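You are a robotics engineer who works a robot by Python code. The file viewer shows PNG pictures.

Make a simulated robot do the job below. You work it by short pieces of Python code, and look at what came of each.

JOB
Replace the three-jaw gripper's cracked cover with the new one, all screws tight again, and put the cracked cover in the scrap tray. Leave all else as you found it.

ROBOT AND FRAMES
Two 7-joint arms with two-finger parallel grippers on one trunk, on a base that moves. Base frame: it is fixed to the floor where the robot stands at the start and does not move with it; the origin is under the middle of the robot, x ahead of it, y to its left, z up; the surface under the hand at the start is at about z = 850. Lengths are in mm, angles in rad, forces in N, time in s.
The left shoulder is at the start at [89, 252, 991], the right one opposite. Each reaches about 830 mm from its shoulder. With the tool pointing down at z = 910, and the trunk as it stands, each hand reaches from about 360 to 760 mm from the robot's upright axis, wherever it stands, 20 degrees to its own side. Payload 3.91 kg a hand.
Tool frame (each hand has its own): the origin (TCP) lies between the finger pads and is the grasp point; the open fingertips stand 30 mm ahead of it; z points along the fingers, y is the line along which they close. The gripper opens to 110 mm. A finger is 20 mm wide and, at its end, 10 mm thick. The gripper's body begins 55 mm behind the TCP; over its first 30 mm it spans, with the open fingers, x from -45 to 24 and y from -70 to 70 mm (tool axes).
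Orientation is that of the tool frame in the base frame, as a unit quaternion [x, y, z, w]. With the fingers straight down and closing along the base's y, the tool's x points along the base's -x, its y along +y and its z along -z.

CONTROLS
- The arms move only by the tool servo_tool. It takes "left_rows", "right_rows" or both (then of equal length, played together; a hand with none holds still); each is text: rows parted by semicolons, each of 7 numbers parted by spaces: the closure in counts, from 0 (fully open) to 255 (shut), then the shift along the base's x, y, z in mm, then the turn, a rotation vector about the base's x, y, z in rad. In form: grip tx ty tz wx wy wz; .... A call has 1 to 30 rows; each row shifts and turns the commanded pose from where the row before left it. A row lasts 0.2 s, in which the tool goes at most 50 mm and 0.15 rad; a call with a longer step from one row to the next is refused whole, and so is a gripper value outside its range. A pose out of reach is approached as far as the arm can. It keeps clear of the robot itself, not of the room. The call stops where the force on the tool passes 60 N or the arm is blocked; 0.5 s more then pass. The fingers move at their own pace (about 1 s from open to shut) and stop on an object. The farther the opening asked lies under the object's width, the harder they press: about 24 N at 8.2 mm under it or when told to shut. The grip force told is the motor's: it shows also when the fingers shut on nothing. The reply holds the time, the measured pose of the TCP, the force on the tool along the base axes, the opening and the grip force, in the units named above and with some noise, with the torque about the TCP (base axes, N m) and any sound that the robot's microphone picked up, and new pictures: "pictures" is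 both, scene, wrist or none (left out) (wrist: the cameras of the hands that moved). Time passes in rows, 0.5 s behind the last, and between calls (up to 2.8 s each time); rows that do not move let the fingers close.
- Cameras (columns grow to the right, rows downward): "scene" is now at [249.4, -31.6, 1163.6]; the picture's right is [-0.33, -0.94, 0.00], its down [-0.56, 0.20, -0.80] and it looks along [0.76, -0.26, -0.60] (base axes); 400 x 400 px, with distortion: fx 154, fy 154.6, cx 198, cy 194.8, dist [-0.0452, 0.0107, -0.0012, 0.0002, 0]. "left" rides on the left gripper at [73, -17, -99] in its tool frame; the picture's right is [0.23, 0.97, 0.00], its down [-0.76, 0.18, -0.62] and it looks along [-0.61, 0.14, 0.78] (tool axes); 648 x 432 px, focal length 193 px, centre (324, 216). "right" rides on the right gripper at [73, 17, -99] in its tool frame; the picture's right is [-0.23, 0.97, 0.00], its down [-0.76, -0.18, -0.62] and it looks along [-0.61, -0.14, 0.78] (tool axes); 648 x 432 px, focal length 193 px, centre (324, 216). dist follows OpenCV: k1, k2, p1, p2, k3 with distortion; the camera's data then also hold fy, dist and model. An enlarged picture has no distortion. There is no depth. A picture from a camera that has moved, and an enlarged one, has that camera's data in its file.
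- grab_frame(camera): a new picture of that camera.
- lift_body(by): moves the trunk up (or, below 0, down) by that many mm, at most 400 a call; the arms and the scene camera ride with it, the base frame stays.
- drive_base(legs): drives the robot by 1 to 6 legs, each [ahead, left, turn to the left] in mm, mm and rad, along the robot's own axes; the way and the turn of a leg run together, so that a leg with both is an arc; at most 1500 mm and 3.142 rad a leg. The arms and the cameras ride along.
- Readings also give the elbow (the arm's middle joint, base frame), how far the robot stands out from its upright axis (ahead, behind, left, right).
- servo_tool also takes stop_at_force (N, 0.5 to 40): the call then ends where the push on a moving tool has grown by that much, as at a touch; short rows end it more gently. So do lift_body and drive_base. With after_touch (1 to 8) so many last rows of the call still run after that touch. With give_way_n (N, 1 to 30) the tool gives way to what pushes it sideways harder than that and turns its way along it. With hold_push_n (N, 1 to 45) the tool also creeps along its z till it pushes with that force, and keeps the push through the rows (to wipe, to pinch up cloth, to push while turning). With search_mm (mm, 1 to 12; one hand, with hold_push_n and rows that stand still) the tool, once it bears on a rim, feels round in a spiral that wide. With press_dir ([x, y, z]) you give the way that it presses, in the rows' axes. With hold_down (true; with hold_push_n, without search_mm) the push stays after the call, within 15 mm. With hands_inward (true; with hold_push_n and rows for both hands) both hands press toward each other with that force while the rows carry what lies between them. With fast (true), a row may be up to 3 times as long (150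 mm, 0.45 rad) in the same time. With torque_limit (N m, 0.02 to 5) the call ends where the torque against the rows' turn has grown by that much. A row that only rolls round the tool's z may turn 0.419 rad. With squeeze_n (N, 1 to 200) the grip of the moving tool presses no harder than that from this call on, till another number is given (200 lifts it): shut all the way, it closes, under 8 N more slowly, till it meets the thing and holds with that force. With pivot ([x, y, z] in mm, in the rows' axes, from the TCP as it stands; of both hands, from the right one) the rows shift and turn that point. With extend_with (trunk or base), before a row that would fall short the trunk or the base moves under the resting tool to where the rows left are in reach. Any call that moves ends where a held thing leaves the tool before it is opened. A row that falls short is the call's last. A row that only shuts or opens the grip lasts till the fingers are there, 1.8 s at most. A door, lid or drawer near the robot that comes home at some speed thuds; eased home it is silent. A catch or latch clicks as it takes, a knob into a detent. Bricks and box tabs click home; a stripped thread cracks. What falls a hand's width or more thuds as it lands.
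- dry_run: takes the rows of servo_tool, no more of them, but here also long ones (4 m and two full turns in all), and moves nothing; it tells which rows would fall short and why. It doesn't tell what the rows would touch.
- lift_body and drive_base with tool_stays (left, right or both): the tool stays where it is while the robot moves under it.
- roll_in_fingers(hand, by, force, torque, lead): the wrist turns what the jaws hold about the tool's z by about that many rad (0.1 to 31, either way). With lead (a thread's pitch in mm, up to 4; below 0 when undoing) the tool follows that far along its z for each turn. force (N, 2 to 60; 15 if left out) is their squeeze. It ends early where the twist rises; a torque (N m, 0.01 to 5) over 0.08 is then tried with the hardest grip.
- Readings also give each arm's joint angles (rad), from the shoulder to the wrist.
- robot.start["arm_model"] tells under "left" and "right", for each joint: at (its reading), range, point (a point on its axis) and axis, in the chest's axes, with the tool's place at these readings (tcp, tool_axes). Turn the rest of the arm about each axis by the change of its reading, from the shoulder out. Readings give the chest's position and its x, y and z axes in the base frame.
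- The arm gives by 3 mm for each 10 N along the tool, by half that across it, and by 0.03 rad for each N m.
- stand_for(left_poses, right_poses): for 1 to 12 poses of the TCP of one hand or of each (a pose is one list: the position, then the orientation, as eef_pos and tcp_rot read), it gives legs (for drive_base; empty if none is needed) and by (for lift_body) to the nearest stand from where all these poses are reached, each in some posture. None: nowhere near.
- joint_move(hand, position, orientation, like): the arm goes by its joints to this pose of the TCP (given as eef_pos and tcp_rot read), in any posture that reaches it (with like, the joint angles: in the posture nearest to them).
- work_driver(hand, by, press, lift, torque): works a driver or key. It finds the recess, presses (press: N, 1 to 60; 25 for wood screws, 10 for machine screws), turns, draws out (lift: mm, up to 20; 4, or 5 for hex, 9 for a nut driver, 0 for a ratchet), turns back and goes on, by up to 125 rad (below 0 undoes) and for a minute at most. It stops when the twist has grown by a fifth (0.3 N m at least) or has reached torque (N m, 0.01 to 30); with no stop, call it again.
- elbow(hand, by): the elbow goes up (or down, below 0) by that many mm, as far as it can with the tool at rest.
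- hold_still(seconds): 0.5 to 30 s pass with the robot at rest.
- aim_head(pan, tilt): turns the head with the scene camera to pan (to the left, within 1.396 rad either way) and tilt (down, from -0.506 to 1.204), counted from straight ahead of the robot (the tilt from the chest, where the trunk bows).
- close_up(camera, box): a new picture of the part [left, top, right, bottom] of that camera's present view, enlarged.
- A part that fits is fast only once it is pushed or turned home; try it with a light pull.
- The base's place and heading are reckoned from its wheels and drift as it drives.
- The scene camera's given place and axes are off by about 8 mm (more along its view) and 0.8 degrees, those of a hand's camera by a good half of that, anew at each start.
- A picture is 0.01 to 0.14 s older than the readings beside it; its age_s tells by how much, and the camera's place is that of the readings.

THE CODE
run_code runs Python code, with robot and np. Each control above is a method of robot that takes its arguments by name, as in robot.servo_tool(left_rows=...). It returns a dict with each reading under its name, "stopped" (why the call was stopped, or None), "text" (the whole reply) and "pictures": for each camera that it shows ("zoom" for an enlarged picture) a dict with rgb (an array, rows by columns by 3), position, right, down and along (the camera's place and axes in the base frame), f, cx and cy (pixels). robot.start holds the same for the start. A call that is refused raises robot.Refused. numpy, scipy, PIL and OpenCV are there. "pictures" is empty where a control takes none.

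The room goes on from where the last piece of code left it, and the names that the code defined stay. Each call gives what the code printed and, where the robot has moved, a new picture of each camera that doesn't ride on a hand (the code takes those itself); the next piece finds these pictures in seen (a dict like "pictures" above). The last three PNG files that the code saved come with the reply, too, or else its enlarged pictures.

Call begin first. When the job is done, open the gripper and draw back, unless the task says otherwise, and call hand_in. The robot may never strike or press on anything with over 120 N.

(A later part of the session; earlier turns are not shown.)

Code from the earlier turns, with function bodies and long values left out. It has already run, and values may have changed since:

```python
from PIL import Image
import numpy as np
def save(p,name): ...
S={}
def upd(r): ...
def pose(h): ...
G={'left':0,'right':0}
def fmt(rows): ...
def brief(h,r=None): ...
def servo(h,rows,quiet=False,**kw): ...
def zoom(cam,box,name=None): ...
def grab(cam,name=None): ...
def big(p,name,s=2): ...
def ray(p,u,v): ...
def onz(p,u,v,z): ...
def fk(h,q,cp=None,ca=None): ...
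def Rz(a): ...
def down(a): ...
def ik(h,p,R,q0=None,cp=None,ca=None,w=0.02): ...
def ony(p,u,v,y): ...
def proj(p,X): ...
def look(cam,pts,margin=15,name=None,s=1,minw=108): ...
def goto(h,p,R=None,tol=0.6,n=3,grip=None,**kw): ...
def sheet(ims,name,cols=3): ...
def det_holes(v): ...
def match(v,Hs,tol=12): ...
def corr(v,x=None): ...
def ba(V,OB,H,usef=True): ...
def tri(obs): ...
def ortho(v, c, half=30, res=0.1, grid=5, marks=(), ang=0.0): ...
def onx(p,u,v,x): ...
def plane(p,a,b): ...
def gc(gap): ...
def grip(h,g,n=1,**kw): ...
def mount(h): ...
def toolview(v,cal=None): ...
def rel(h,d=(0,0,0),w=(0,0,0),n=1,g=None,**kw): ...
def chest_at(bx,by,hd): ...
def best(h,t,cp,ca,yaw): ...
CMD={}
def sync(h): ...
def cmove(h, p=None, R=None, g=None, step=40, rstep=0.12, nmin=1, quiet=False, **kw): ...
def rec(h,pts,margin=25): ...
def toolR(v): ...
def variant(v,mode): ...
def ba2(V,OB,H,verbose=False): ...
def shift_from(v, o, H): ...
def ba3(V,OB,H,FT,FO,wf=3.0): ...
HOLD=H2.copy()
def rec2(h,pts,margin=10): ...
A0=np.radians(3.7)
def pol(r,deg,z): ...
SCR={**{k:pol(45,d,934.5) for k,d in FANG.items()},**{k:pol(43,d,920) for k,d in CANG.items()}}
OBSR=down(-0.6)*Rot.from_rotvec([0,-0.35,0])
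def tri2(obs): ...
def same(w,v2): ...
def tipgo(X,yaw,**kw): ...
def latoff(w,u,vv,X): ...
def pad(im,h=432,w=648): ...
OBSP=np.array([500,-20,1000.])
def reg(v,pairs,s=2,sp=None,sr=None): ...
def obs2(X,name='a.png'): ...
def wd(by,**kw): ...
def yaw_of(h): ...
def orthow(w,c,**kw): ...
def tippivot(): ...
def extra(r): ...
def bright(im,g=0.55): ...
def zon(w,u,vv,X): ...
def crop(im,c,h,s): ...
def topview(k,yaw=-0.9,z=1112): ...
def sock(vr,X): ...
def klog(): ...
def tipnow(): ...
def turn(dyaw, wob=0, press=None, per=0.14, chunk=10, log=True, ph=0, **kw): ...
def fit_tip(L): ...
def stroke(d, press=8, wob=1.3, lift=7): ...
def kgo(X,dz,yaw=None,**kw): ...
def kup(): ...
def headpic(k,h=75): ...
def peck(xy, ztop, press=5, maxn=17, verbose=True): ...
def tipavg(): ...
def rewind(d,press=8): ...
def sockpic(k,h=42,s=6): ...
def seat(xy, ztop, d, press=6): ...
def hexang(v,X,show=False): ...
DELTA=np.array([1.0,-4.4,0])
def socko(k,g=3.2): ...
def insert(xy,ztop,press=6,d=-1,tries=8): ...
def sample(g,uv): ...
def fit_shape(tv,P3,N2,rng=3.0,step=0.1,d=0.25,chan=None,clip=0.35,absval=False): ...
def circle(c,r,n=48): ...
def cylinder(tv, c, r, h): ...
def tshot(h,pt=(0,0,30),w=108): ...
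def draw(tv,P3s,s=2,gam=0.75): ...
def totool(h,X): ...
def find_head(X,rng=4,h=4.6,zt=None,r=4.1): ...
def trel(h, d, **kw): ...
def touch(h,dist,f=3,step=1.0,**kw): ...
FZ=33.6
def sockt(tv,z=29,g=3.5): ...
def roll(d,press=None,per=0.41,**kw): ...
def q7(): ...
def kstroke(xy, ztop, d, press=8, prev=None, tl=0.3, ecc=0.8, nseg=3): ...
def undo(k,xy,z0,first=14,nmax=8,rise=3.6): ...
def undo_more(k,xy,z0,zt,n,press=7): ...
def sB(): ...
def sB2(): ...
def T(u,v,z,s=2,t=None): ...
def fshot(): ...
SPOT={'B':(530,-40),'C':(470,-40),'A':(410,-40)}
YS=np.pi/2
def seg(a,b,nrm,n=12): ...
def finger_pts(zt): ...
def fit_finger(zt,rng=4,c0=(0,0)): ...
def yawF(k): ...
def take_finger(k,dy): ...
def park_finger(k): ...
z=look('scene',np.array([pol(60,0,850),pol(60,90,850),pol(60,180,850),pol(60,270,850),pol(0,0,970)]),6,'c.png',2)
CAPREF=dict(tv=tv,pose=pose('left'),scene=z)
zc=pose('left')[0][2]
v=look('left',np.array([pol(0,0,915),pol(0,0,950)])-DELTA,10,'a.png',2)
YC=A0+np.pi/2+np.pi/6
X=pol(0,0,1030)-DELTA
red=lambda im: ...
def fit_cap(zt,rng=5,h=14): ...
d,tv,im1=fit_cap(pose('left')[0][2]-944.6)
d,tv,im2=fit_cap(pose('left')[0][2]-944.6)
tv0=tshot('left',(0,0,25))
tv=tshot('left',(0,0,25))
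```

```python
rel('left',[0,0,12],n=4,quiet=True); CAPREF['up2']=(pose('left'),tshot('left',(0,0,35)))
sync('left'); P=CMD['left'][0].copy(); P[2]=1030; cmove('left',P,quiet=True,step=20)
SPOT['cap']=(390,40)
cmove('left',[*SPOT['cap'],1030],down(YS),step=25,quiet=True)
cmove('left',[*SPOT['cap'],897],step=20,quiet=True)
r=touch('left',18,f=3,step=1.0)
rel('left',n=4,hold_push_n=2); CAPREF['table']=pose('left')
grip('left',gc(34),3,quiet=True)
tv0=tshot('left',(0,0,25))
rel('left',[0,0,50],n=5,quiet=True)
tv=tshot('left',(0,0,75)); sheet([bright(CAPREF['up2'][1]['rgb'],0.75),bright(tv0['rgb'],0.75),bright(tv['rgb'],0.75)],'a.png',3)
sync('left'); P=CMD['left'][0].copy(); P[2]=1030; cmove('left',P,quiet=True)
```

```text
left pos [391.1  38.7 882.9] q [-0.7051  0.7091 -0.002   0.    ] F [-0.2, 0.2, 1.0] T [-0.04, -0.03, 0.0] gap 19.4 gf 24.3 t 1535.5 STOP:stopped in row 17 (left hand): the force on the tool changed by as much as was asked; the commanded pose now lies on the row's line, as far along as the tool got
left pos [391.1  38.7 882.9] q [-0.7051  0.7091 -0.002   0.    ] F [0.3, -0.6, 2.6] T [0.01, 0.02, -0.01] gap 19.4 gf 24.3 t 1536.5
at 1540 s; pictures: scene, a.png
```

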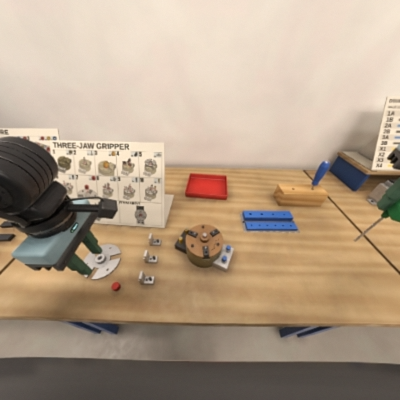

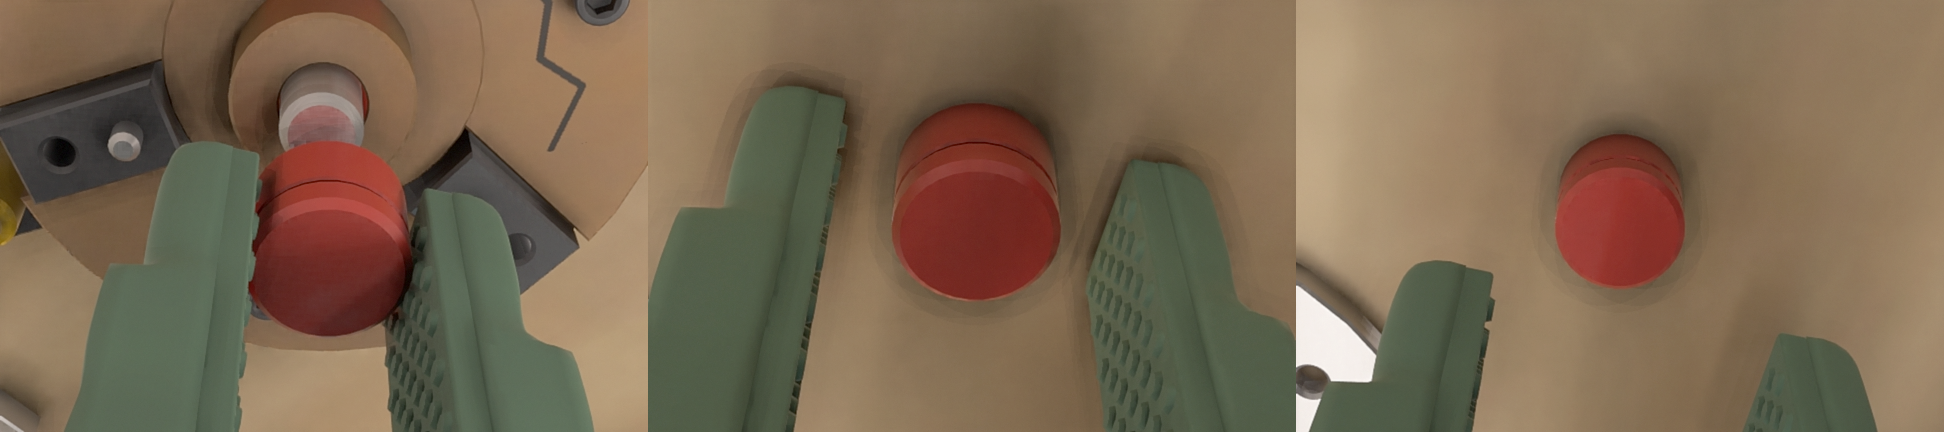

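```python
print(S['robot x, y, heading'])
x,y,h=S['robot x, y, heading']
d=Rz(-h).apply([111-x,-364-y,0])
r=upd(robot.drive_base(legs=[[float(d[0]),float(d[1]),0]])); print(r['stopped'],S['robot x, y, heading'],extra(r))
sync('left'); sync('right'); brief('left'); brief('right')
X=pol(0,0,1030)-DELTA
cmove('left',X,down(YC),step=25,quiet=True); X[2]=1000; cmove('left',X,step=15)
tv=tshot('left',(0,0,80),w=162); big(tv,'a.png',2)
```

```text
[47.6, -183.9, -0.016]
None [110.2, -365.5, -0.015] {}
left pos [ 454.7 -142.8 1028.6] q [-0.7056  0.7086 -0.004  -0.001 ] F [0.4, -0.7, 0.1] T [0.01, -0.01, 0.01] gap 34.1 gf 0.0 t 1543.0 
right pos [ 497.5 -739.8 1141.3] q [0.2961 0.9552 0.     0.    ] F [-0.6, 0.3, -0.6] T [0.0, 0.03, 0.02] gap 21.4 gf 24.3 t 1543.0 
left pos [ 502.8 -208.6 1000.8] q [ 0.8815 -0.4722 -0.002   0.002 ] F [-0.2, -0.8, 0.0] T [-0.03, -0.02, 0.0] gap 34.1 gf 0.1 t 1545.3
at 1545 s; pictures: scene, a.png
```

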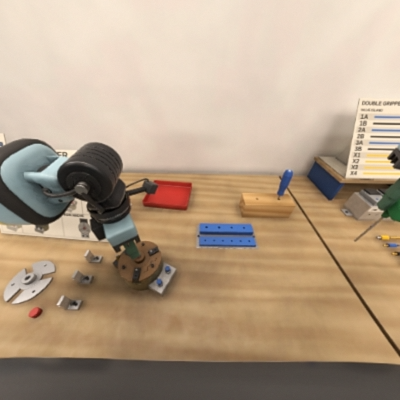

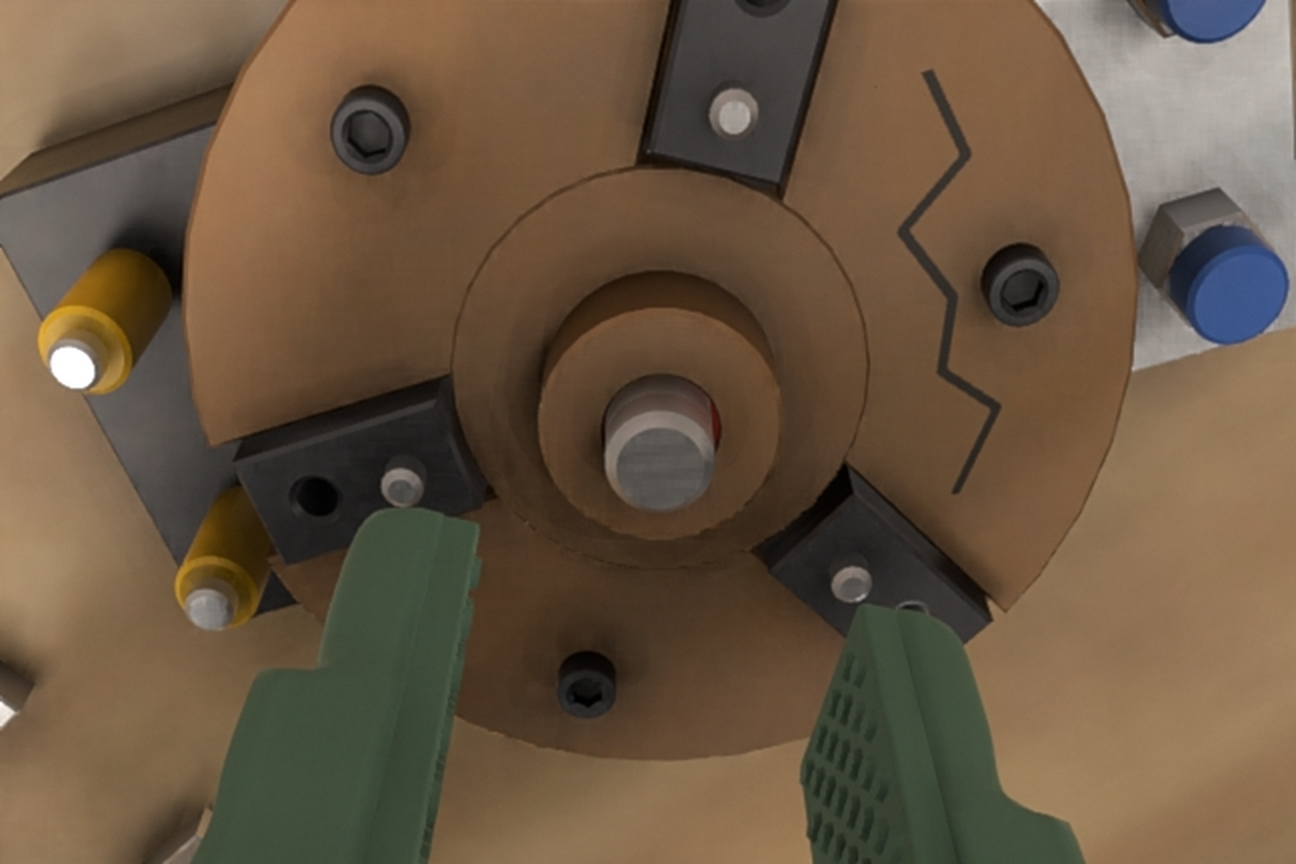

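```python
def tob(h,x): P,Rm=pose(h); return P+Rm.apply(x)
zc=pose('left')[0][2]
CS={}
for k,u in dict(a=(369,138),c=(1021,293),b=(586,692)).items():
    t=T(*u,zc-919.3); CS[k]=tob('left',t); print(k,t,CS[k].round(1),(SCR[k]-CS[k]).round(1))
DELTA=np.mean([SCR[k]-CS[k] for k in 'abc'],0); DELTA[2]=0; print(DELTA, HOLD)
sync('left'); P=CMD['left'][0].copy(); P[2]=1010
H1=np.array([599.5,-424,861.4])-DELTA
YH=np.pi/2+0.3
cmove('left',[H1[0],H1[1],1010],down(YH),step=25,quiet=True); cmove('left',[H1[0],H1[1],945],step=20)
tv=tshot('left',(0,0,80),w=162); big(tv,'a.png',2)
```

```text
a [ 25.44 -36.93  81.5 ] [ 547.2 -209.5  919.1] [0.8 0.  0.9]
c [25.62 37.92 81.5 ] [ 485.  -251.1  919.5] [1.1 0.3 0.5]
b [-39.     0.49  81.5 ] [ 480.3 -176.5  919.4] [0.9 0.1 0.6]
[0.92534682 0.15358476 0.        ] [[ 600.12003577 -393.97101966  861.52220094]
 [ 599.44644345 -424.00975293  861.44795792]
 [ 598.82171002 -453.99829111  861.28988917]
 [ 598.14997553 -483.98217844  861.37959617]
 [ 597.51831525 -513.97288496  861.35120629]
 [ 596.86390116 -543.95011113  861.34598861]
 [ 647.9936597  -399.90359356  871.44929661]
 [ 647.08570486 -444.91031979  871.12652445]
 [ 646.02173564 -490.00977023  871.359918  ]
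 [ 645.03062444 -535.02595734  871.25590071]]
left pos [ 600.3 -422.8  944.9] q [ 0.8051 -0.5931  0.001  -0.003 ] F [-0.1, 0.0, -0.3] T [-0.01, 0.03, -0.01] gap 34.1 gf 0.1 t 1549.1
at 1549 s; pictures: scene, a.png
```

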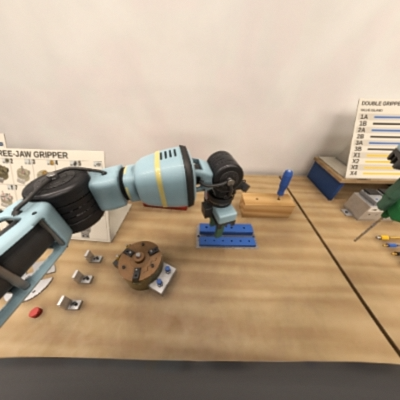

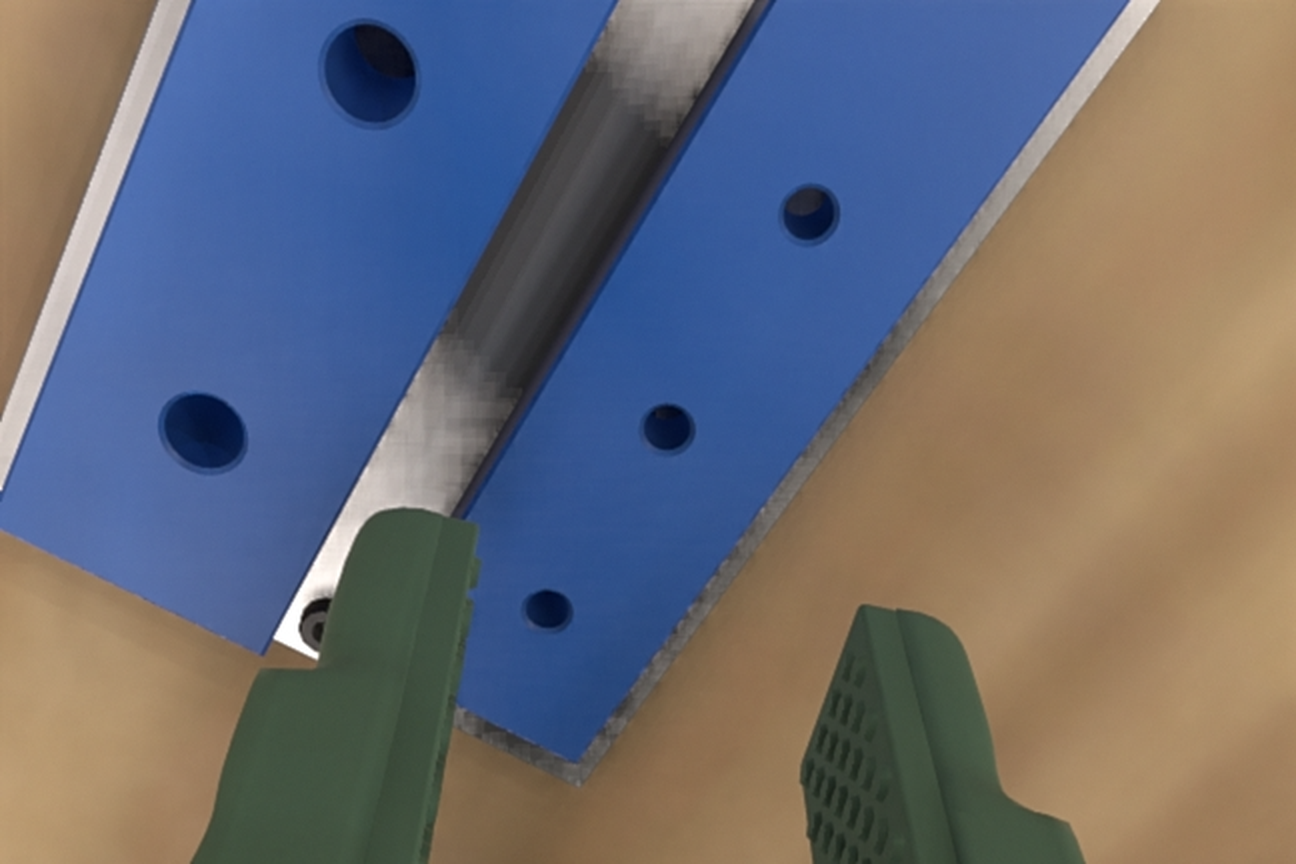

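```python
zc=pose('left')[0][2]
HH=[tob('left',T(*u,zc-861.4)) for u in[(548,611),(668,429),(810,215)]]; print(np.round(HH,1))
sync('left'); P=CMD['left'][0].copy(); P[2]=1000; cmove('left',P,quiet=True)
def over(k,yaw,z=975):
    X=CS[k].copy(); sync('left'); P=CMD['left'][0].copy()
    if np.linalg.norm(P[:2]-X[:2])>10:
        P[2]=1000; cmove('left',P,quiet=True,step=20); cmove('left',[X[0],X[1],1000],down(yaw),step=25,quiet=True)
    cmove('left',[X[0],X[1],z],down(yaw),step=15,quiet=True)
grip('left',gc(18),1,quiet=True)
over('c',1.85,965)
c,im1=find_head(np.r_[CS['c'][:2],919.3]); trel('left',[c[0],c[1],0],quiet=True)
r=touch('left',22,f=2.5,step=1.0)
rel('left',[0,0,0.5],quiet=True)
c,im2=find_head(np.r_[CS['c'][:2],919.3],zt=FZ-4.0)
sheet([im1,im2],'a.png',1); print(S['left_joint angles'])
```

```text
[[ 598.7 -392.9  861.5]
 [ 598.1 -422.9  861.4]
 [ 597.4 -452.8  861.3]]
head in tool [-4.1  -3.22 48.09] score 0.221
left pos [ 485.8 -245.8  949.4] q [ 0.7992 -0.6011 -0.002   0.002 ] F [-0.7, 1.2, 2.6] T [0.07, -0.04, 0.01] gap 17.9 gf 0.1 t 1559.6 STOP:stopped in row 21 (left hand): the force on the tool changed by as much as was asked; the commanded pose now lies on the row's line, as far along as the tool got
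head in tool [ 2.01  1.43 29.6 ] score 0.243
[1.925, 0.665, -1.475, 2.231, -1.609, 1.642, 0.286]
at 1560 s; pictures: scene, a.png
```

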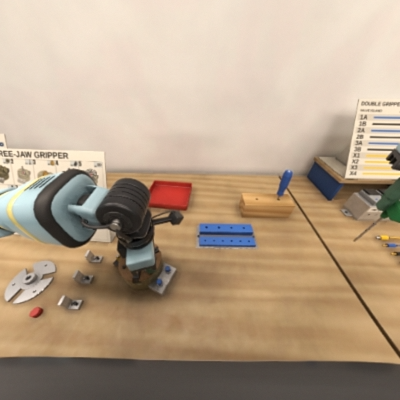

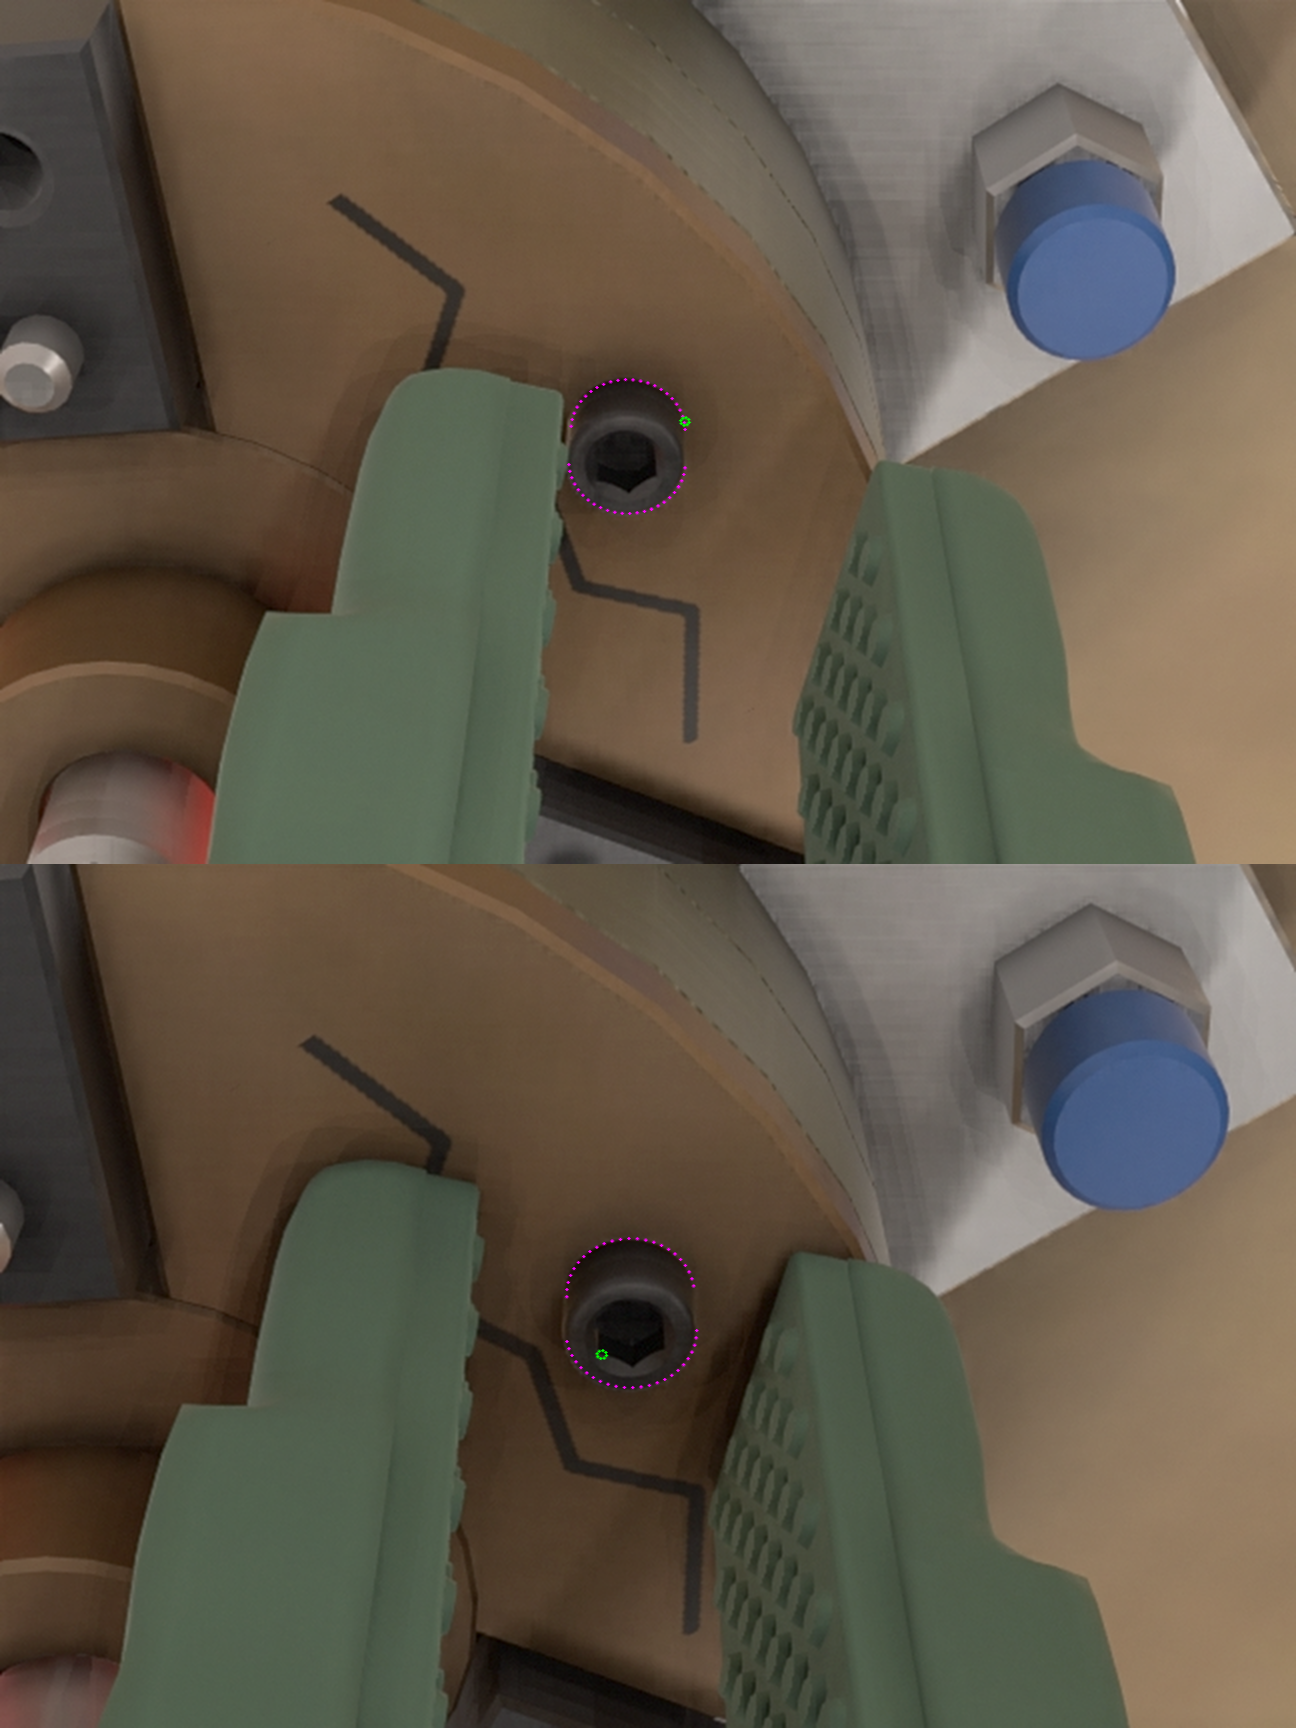

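```python
def head_t(zt,c0=(0,0),rng=4,h=4.6):
    c=np.array([*c0,zt],float); tv=tshot('left',(0,0,zt)); P,N=cylinder(tv,c,4.1,h); d,s=fit_shape(tv,P,N,rng)
    c2=c[:2]+d; return c2,s,tv,P+[*d,0]
def center(zt,tol=0.4,n=6,gain=0.8,tgt=(0,0),h=4.6):
    for i in range(n):
        c,s,tv,P=head_t(zt,h=h); e=c-tgt; print('  head',c.round(2),s)
        if np.linalg.norm(e)<tol or s<0.1: break
        trel('left',[e[0]*gain,e[1]*gain,0],quiet=True); rel('left',n=1,quiet=True)
    return c,draw(tv,[(P,(255,0,255)),(circle([0,0,zt],0.3,8)[0],(0,255,0))],s=1)
rel('left',[0,0,1.0],quiet=True); brief('left')
c,im1=center(FZ-3.2)
r=touch('left',4,f=2,step=0.5); rel('left',[0,0,0.6],quiet=True); brief('left')
c,s,tv,P=head_t(FZ-4.2); print(c,s)
sheet([im1,draw(tv,[(P,(255,0,255))],s=1)],'a.png',2)
```

```text
left pos [ 486.2 -247.   950.2] q [ 0.7992 -0.6011 -0.002   0.002 ] F [-1.0, -0.2, 0.6] T [0.01, 0.02, 0.01] gap 17.9 gf 0.0 t 1561.0 
  head [2.55 1.45] 0.235
  head [-0.45  0.7 ] 0.23
  head [ 0.25 -0.65] 0.235
  head [-0.1  0.3] 0.246
left pos [ 486.6 -248.   949.1] q [ 0.7992 -0.6011 -0.002   0.002 ] F [-0.6, 0.7, -0.3] T [0.0, 0.02, -0.03] gap 17.9 gf 0.1 t 1565.2 STOP:stopped in row 5 (left hand): the force on the tool changed by as much as was asked; the commanded pose now lies on the row's line, as far along as the tool got
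left pos [ 486.3 -248.9  950. ] q [ 0.7992 -0.6011 -0.002   0.002 ] F [0.4, 0.4, 0.7] T [-0.04, -0.03, 0.0] gap 17.9 gf 0.0 t 1565.8 
[0.35 0.6 ] 0.244
at 1566 s; pictures: scene, a.png
```

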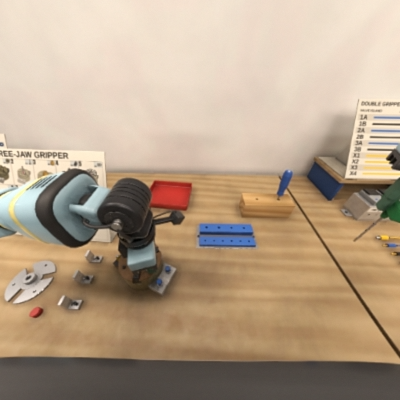

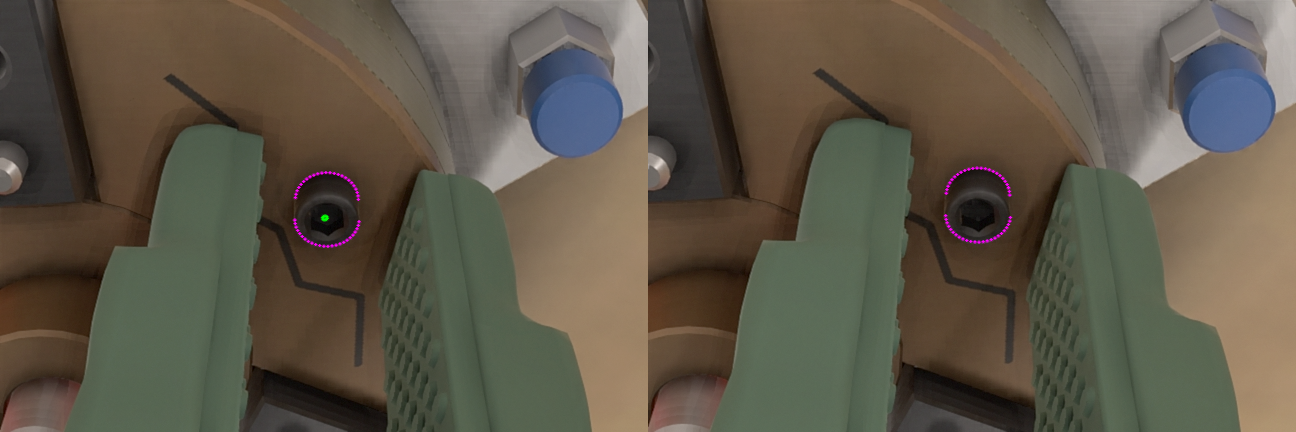

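```python
r=upd(robot.roll_in_fingers(hand='left',by=-6.28,force=24,torque=0.2,lead=-0.8)); print(r['stopped'],extra(r)); brief('left'); print(S['left_joint angles'],yaw_of('left'))
G['left']=gc(S['left_finger_gap'])
c,s,tv,P=head_t(FZ-4.2); print(c,s); Image.fromarray(draw(tv,[(P,(255,0,255))],s=2)).save('a.png')
```

```text
None {'fingers rolled': -6.283, 'strokes': 4}
left pos [ 486.1 -249.4  951.2] q [ 0.797 -0.604  0.     0.002] F [-0.9, -0.2, -0.1] T [0.02, -0.01, -0.05] gap 14.3 gf 0.0 t 1596.5 
[1.766, 0.63, -1.292, 2.229, -1.665, 1.789, 0.278] 1.844594370242595
[-0.5  0.3] 0.153
at 1597 s; pictures: scene, a.png
```

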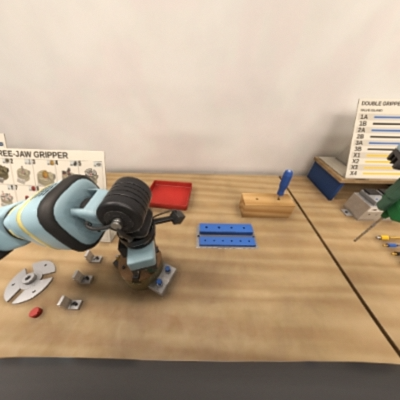

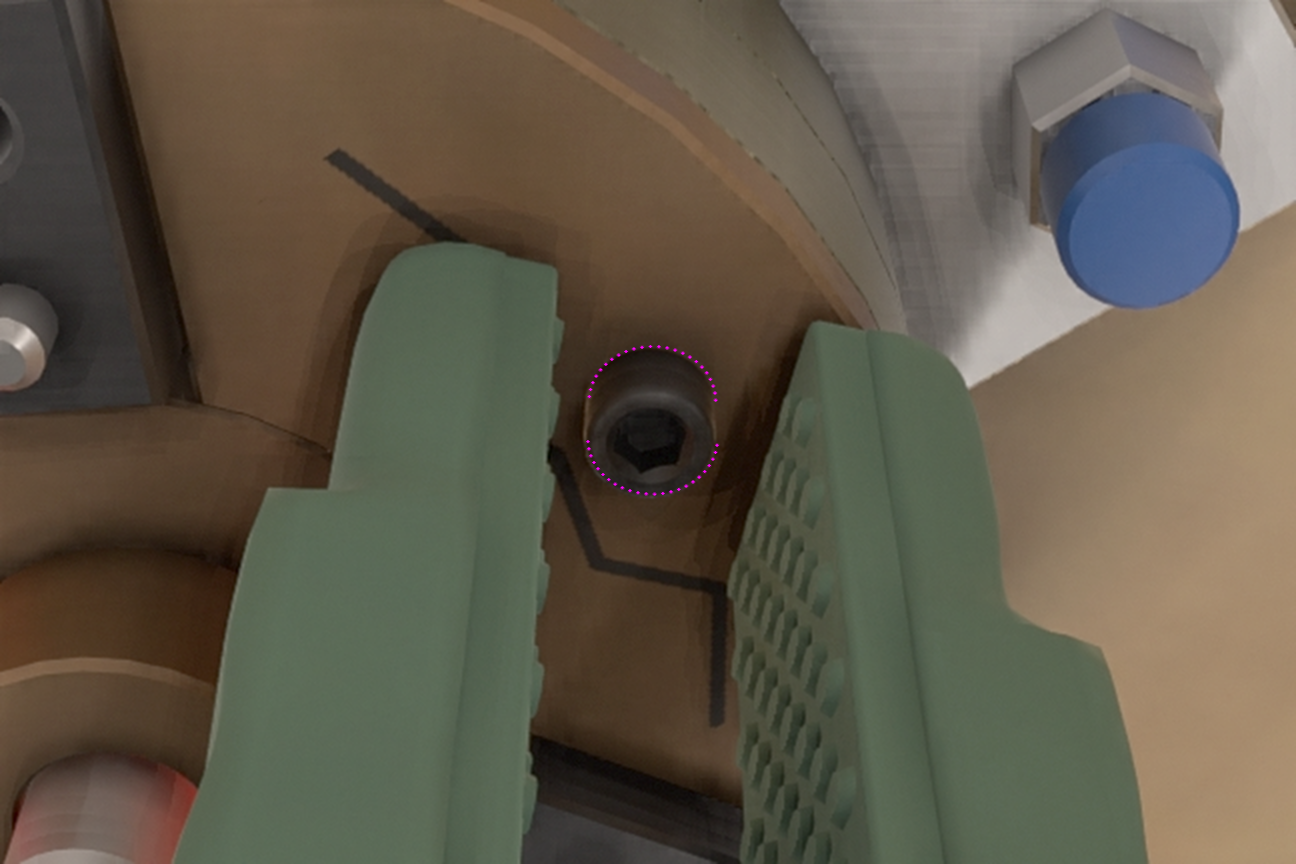

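```python
def spin(by,force=20,torque=0.2):
    r=upd(robot.roll_in_fingers(hand='left',by=by,force=force,torque=torque,lead=0.8*np.sign(by))); print(r['stopped'],extra(r)); brief('left')
    G['left']=255 if S['left_finger_force']>5 else gc(S['left_finger_gap']); return r
r=spin(-31)
c,s,tv,P=head_t(FZ-4.2); print(c,s); Image.fromarray(draw(tv,[(P,(255,0,255))],s=2)).save('a.png')
```

```text
None {'fingers rolled': -17.977, 'strokes': 7}
left pos [ 485.4 -250.8  952.3] q [0.88  0.475 0.001 0.005] F [0.3, 0.2, 1.0] T [0.0, 0.02, 0.02] gap 13.8 gf 0.0 t 1663.0 
[0.25 1.  ] 0.159
at 1663 s; pictures: scene, a.png
```

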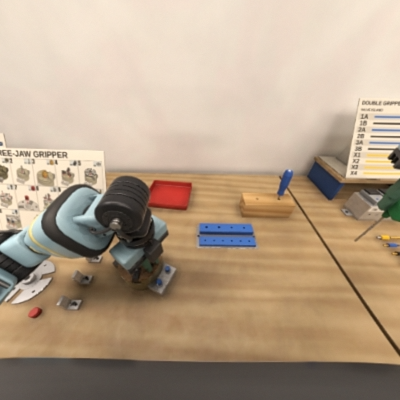

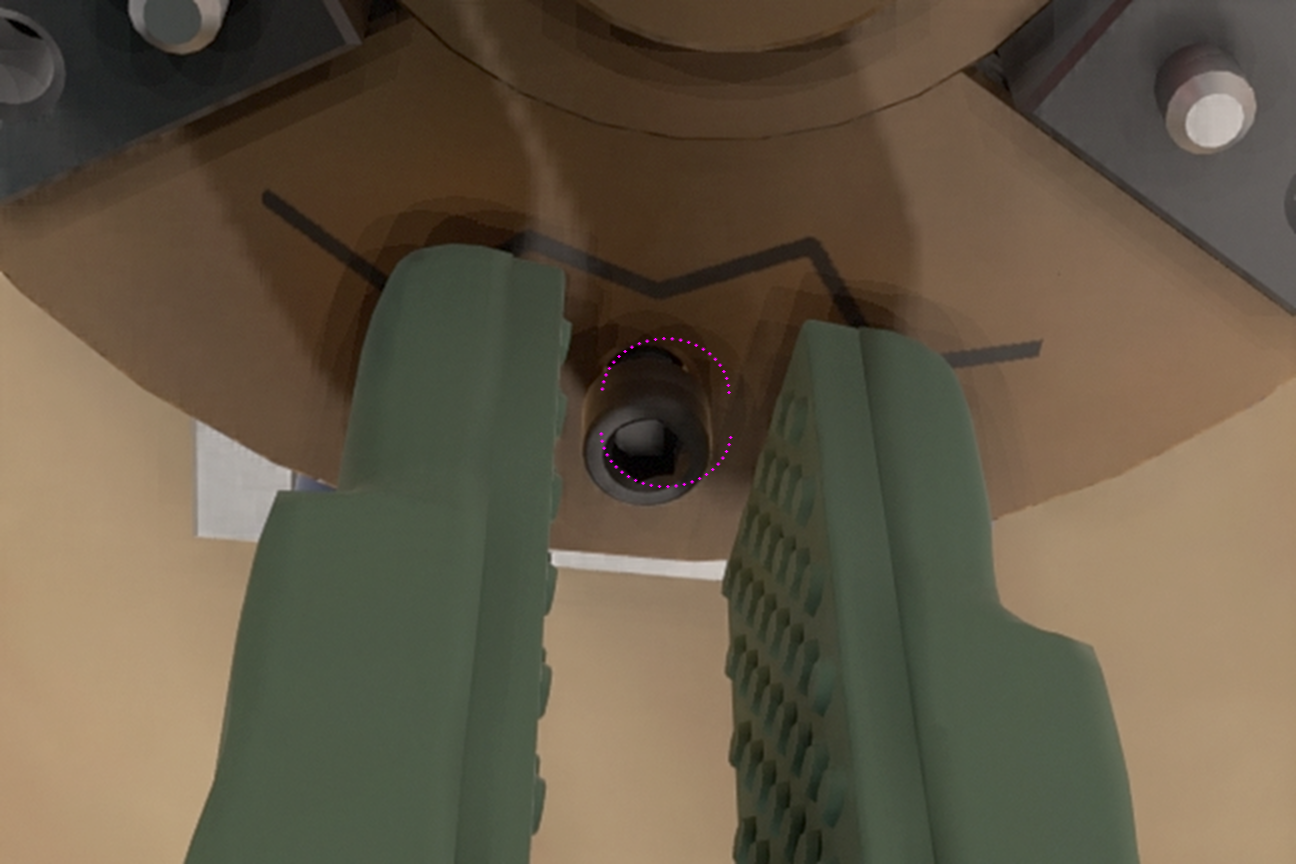

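```python
print(S['left_elbow'],S['left_joint angles'],S['chest position'],r['text'][:600])
```

```text
[451.8, 28.4, 1017.0] [1.546, 0.548, -1.04, 2.238, -1.766, 2.012, 2.538] [155.0, -367.7, 1149.4] time_s: 1663.0
left_eef_pos: [485.4, -250.8, 952.3]
left_tcp_rot: [0.88, 0.475, 0.001, 0.005]
left_wrist_force: [0.3, 0.2, 1.0]
left_mean force: [-0.34, 0.23, -0.13]
left_ft_torque: [0.0, 0.02, 0.02]
left_finger_gap: 13.8
left_finger_force: 0.0
left_joint angles: [1.546, 0.548, -1.04, 2.238, -1.766, 2.012, 2.538]
left_elbow: [451.8, 28.4, 1017.0]
right_eef_pos: [497.4, -739.6, 1141.0]
right_tcp_rot: [0.296, 0.955, 0.0, 0.0]
right_wrist_force: [0.6, -0.7, -0.3]
right_mean force: [-0.07, 0.15, -0.71]
right_ft_torque: [0.02, 0.03, -0.01]
right_finger_gap: 21.4
right_finger_force: 23.9
right_joint
at 1663 s; pictures: none, as the robot has not moved
```

```python
r=upd(robot.elbow(hand='left',by=110)); print(r['stopped'],extra(r),S['left_elbow'],S['left_joint angles']); brief('left')
tv=tshot('left',(0,0,30)); a=tv['rgb']
r=spin(-18); print(S['left_elbow'],S['left_joint angles'])
tv=tshot('left',(0,0,30)); sheet([bright(a,0.7),bright(tv['rgb'],0.7)],'a.png',2)
```

```text
None {} [461.9, 57.8, 1118.3] [1.936, 0.656, -1.459, 2.238, -1.607, 1.653, 2.581]
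left pos [ 485.4 -250.7  952.2] q [0.88  0.475 0.001 0.005] F [-0.3, 0.2, 0.4] T [-0.02, -0.01, 0.02] gap 13.8 gf 0.0 t 1664.5 
it has come off its thread and is still held {'fingers rolled': -9.425, 'strokes': 4}
left pos [ 485.1 -251.4  959.4] q [0.8779 0.4789 0.003  0.001 ] F [0.0, -0.3, -0.4] T [0.01, -0.01, 0.01] gap 6.4 gf 21.2 t 1701.9 
[460.8, 47.4, 1071.9] [1.765, 0.614, -1.244, 2.232, -1.651, 1.838, 2.585]
at 1702 s; pictures: scene, a.png
```

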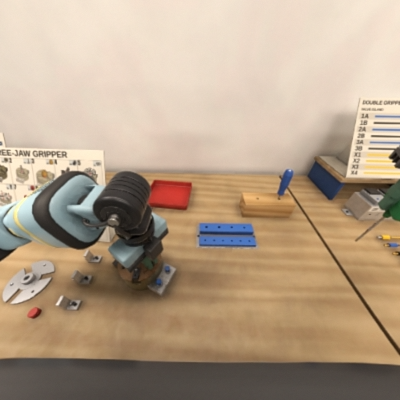

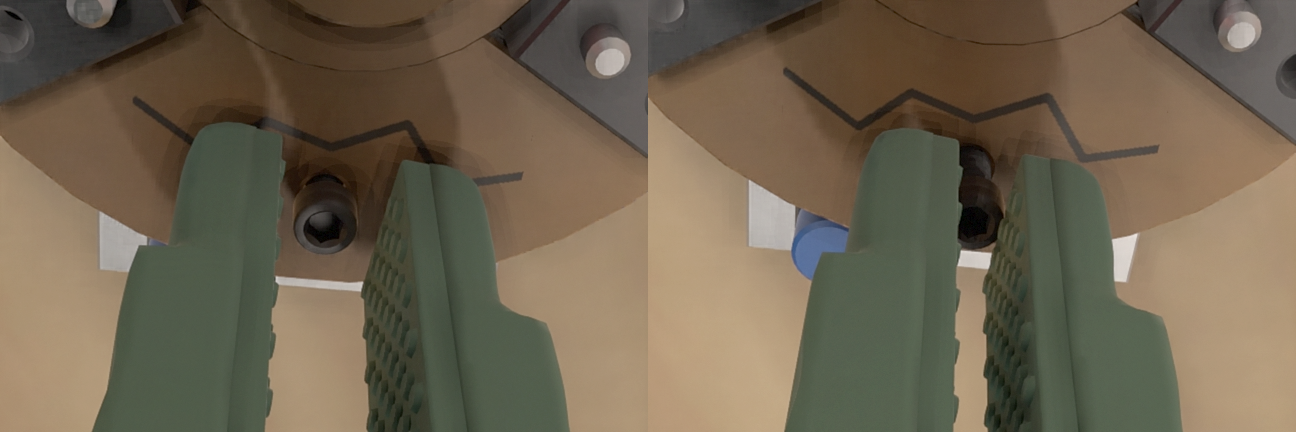

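```python
r=rel('left',[0,0,14],n=7,stop_at_force=5); print(extra(r))
tv=tshot('left',(0,0,38)); a=tv['rgb']
sync('left'); P=CMD['left'][0].copy(); P[2]=1000; cmove('left',P,quiet=True,step=15)
cmove('left',[HH[0][0],HH[0][1],1000],down(YH),step=25,quiet=True)
cmove('left',[HH[0][0],HH[0][1],925],step=20)
tv=tshot('left',(0,0,45)); big(tv,'b.png',2); Image.fromarray(bright(a,0.7)).save('a.png'); print(S['left_elbow'])
```

```text
left pos [ 487.1 -249.7  972.6] q [0.8779 0.4789 0.003  0.001 ] F [0.4, 0.1, 0.4] T [0.0, -0.01, -0.02] gap 6.4 gf 21.4 t 1703.7 
{}
left pos [ 598.8 -393.5  923.9] q [ 0.806 -0.592 -0.001 -0.001] F [0.3, 0.7, 0.4] T [0.01, 0.01, -0.03] gap 6.4 gf 21.1 t 1709.9 
[507.7, -97.1, 1100.5]
at 1710 s; pictures: scene, b.png, a.png
```

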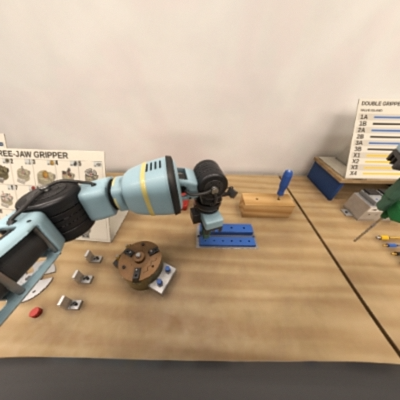

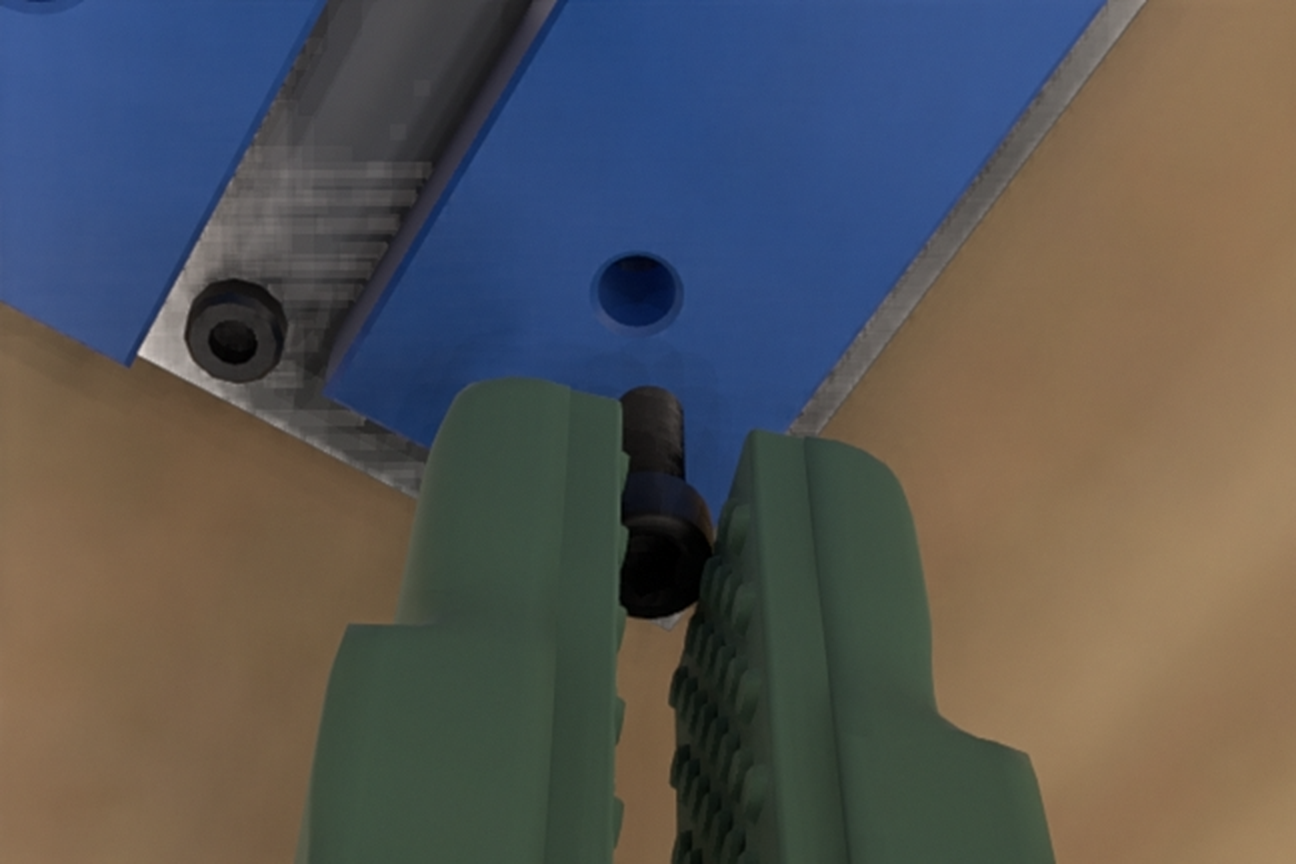

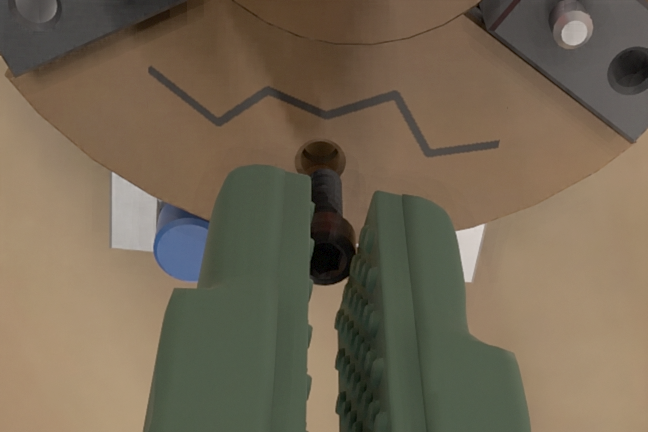

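```python
for z in (28,29,30): print('head',T(659,565,z))
for z in (44,46,48,50): print('end far edge',T(652,386,z), 'left/right',T(620,410,z),T(684,415,z))
zc=pose('left')[0][2]; print('hole',T(637,294,zc-861.4),'dia',T(591,294,zc-861.4),T(684,294,zc-861.4))
```

```text
head [ 0.07  0.56 28.  ]
head [-0.54  0.72 29.  ]
head [-1.15  0.87 30.  ]
end far edge [ 3.91 -0.73 44.  ] left/right [ 1.67 -2.42 44.  ] [ 2.28  1.88 44.  ]
end far edge [ 2.89 -0.48 46.  ] left/right [ 0.61 -2.19 46.  ] [ 1.23  2.17 46.  ]
end far edge [ 1.86 -0.23 48.  ] left/right [-0.45 -1.97 48.  ] [ 0.18  2.45 48.  ]
end far edge [ 0.84  0.02 50.  ] left/right [-1.51 -1.74 50.  ] [-0.87  2.74 50.  ]
hole [ 1.53 -1.23 62.5 ] dia [ 0.76 -4.54 62.5 ] [ 2.32  2.15 62.5 ]
at 1710 s; pictures: none, as the robot has not moved
```

```python
def fit_hole(zt,r=2.9,rng=4,c0=(0,0),far=False):
    tv=tshot('left',(0,0,min(zt,50))); P,N=circle([*c0,zt],r)
    if far: m=N[:,0]>-0.3; P,N=P[m],N[m]
    d,s=fit_shape(tv,P,N,rng); return d+c0,s,tv,P+[*d,0]
def align_hole(ztop,end,tol=0.45,n=5,r=2.9,gain=0.8,far=False):
    for i in range(n):
        zt=pose('left')[0][2]-ztop
        c,s,tv,P=fit_hole(zt,r=r,far=far); e=c-end; print('  hole',c.round(2),s,'z',round(zt,1))
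        if np.linalg.norm(e)<tol or s<0.08: break
        trel('left',[e[0]*gain,e[1]*gain,0],quiet=True); rel('left',n=1,quiet=True)
    return e,draw(tv,[(P,(255,0,255)),(circle([*end,zt],2.5)[0],(0,255,0))],s=1)
END=np.array([-0.3,0.3])
trel('left',[1.5,-1.3,6],quiet=True,n=3)
e,im1=align_hole(861.4,END,far=True)
r=touch('left',18,f=2.5,step=0.9); print(extra(r))
tv=tshot('left',(0,0,40)); sheet([im1,bright(tv['rgb'],0.7)],'a.png',2)
```

```text
hole [ 1.1  -0.55] 0.315 z 57.7
  hole [-0.15  0.2 ] 0.309 z 56.9
left pos [ 602.1 -393.9  910.5] q [ 0.806 -0.592  0.    -0.001] F [-0.5, -0.3, -0.1] T [-0.01, 0.0, -0.02] gap 6.4 gf 21.4 t 1714.6 STOP:stopped in row 13 (left hand): the force on the tool changed by as much as was asked; the commanded pose now lies on the row's line, as far along as the tool got
{'stopped in row 13 (left hand)': "the force on the tool changed by as much as was asked; the commanded pose now lies on the row's line, as far along as the tool got"}
at 1715 s; pictures: scene, a.png
```

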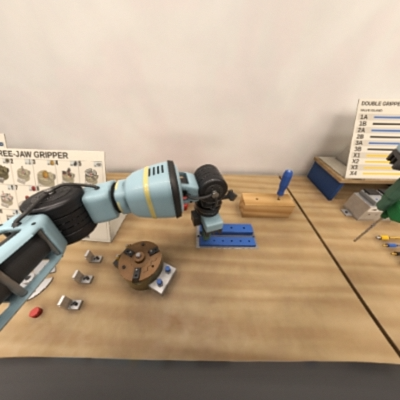

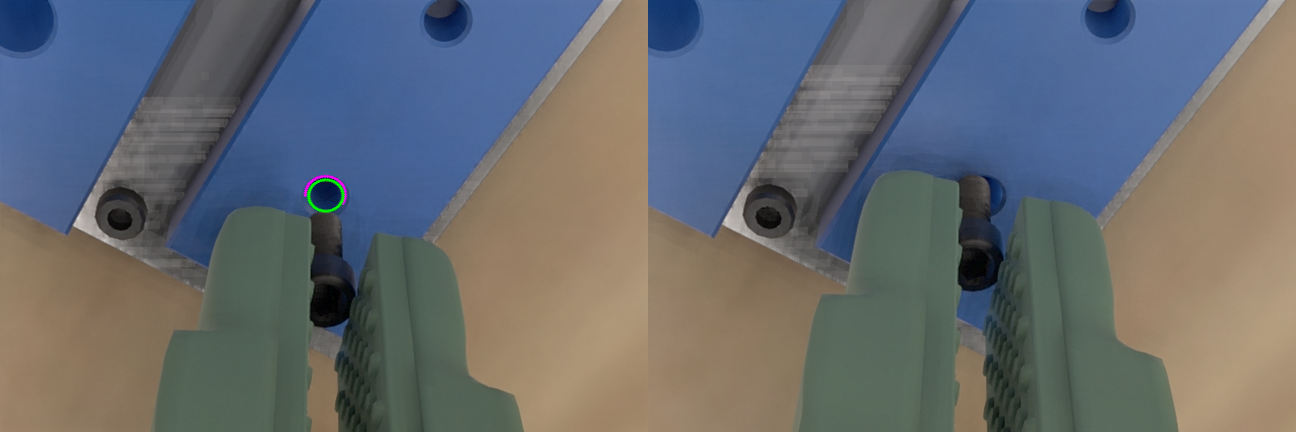

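```python
trel('left',[0.0,1.3,-0.8],quiet=True); rel('left',n=1,quiet=True)
tv=tshot('left',(0,0,40)); a=tv['rgb']
r=touch('left',14,f=2.5,step=0.7); print(extra(r))
tv=tshot('left',(0,0,40)); sheet([bright(a,0.7),bright(tv['rgb'],0.7)],'a.png',2)
```

```text
left pos [ 599.3 -397.   909.3] q [ 0.806 -0.592 -0.001 -0.001] F [0.5, 0.0, -1.2] T [0.07, 0.03, -0.05] gap 6.4 gf 22.2 t 1716.7 STOP:stopped in row 4 (left hand): the force on the tool changed by as much as was asked; the commanded pose now lies on the row's line, as far along as the tool got
{'stopped in row 4 (left hand)': "the force on the tool changed by as much as was asked; the commanded pose now lies on the row's line, as far along as the tool got"}
at 1717 s; pictures: scene, a.png
```

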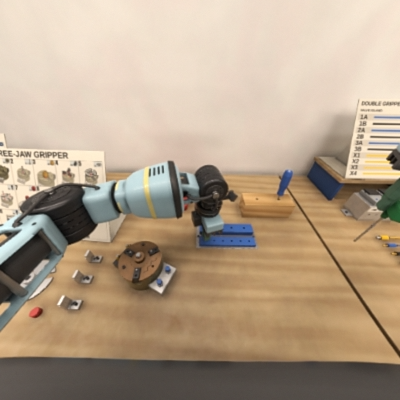

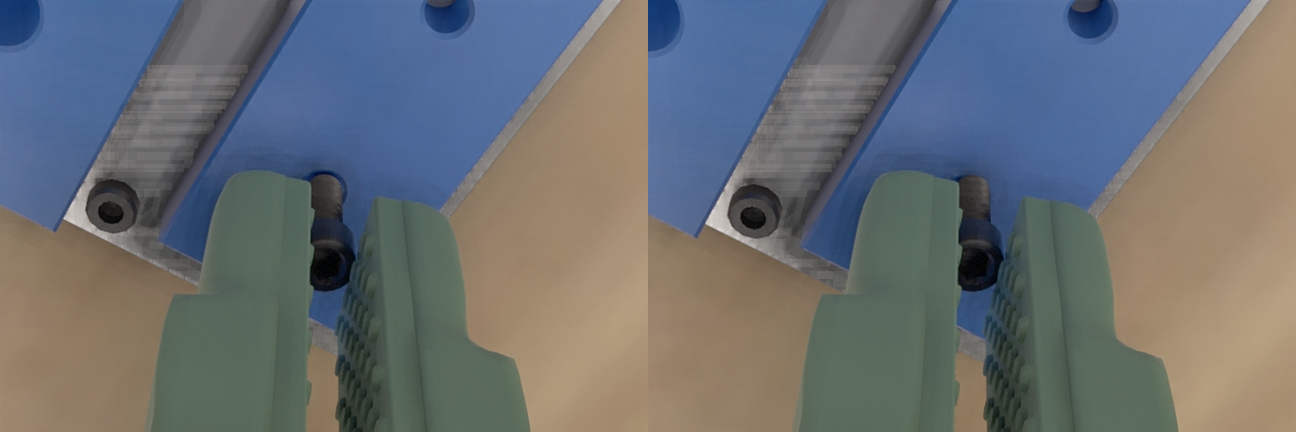

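```python
r=rel('left',n=6,hold_push_n=4); print(extra(r))
tv=tshot('left',(0,0,40)); a=tv['rgb']; Image.fromarray(bright(a,0.7)).save('a.png')
```

```text
left pos [ 600.6 -395.   904.6] q [ 0.806 -0.592 -0.001 -0.003] F [0.3, 1.9, 1.4] T [0.09, -0.02, -0.02] gap 6.4 gf 21.3 t 1718.4 
{}
at 1718 s; pictures: scene, a.png
```

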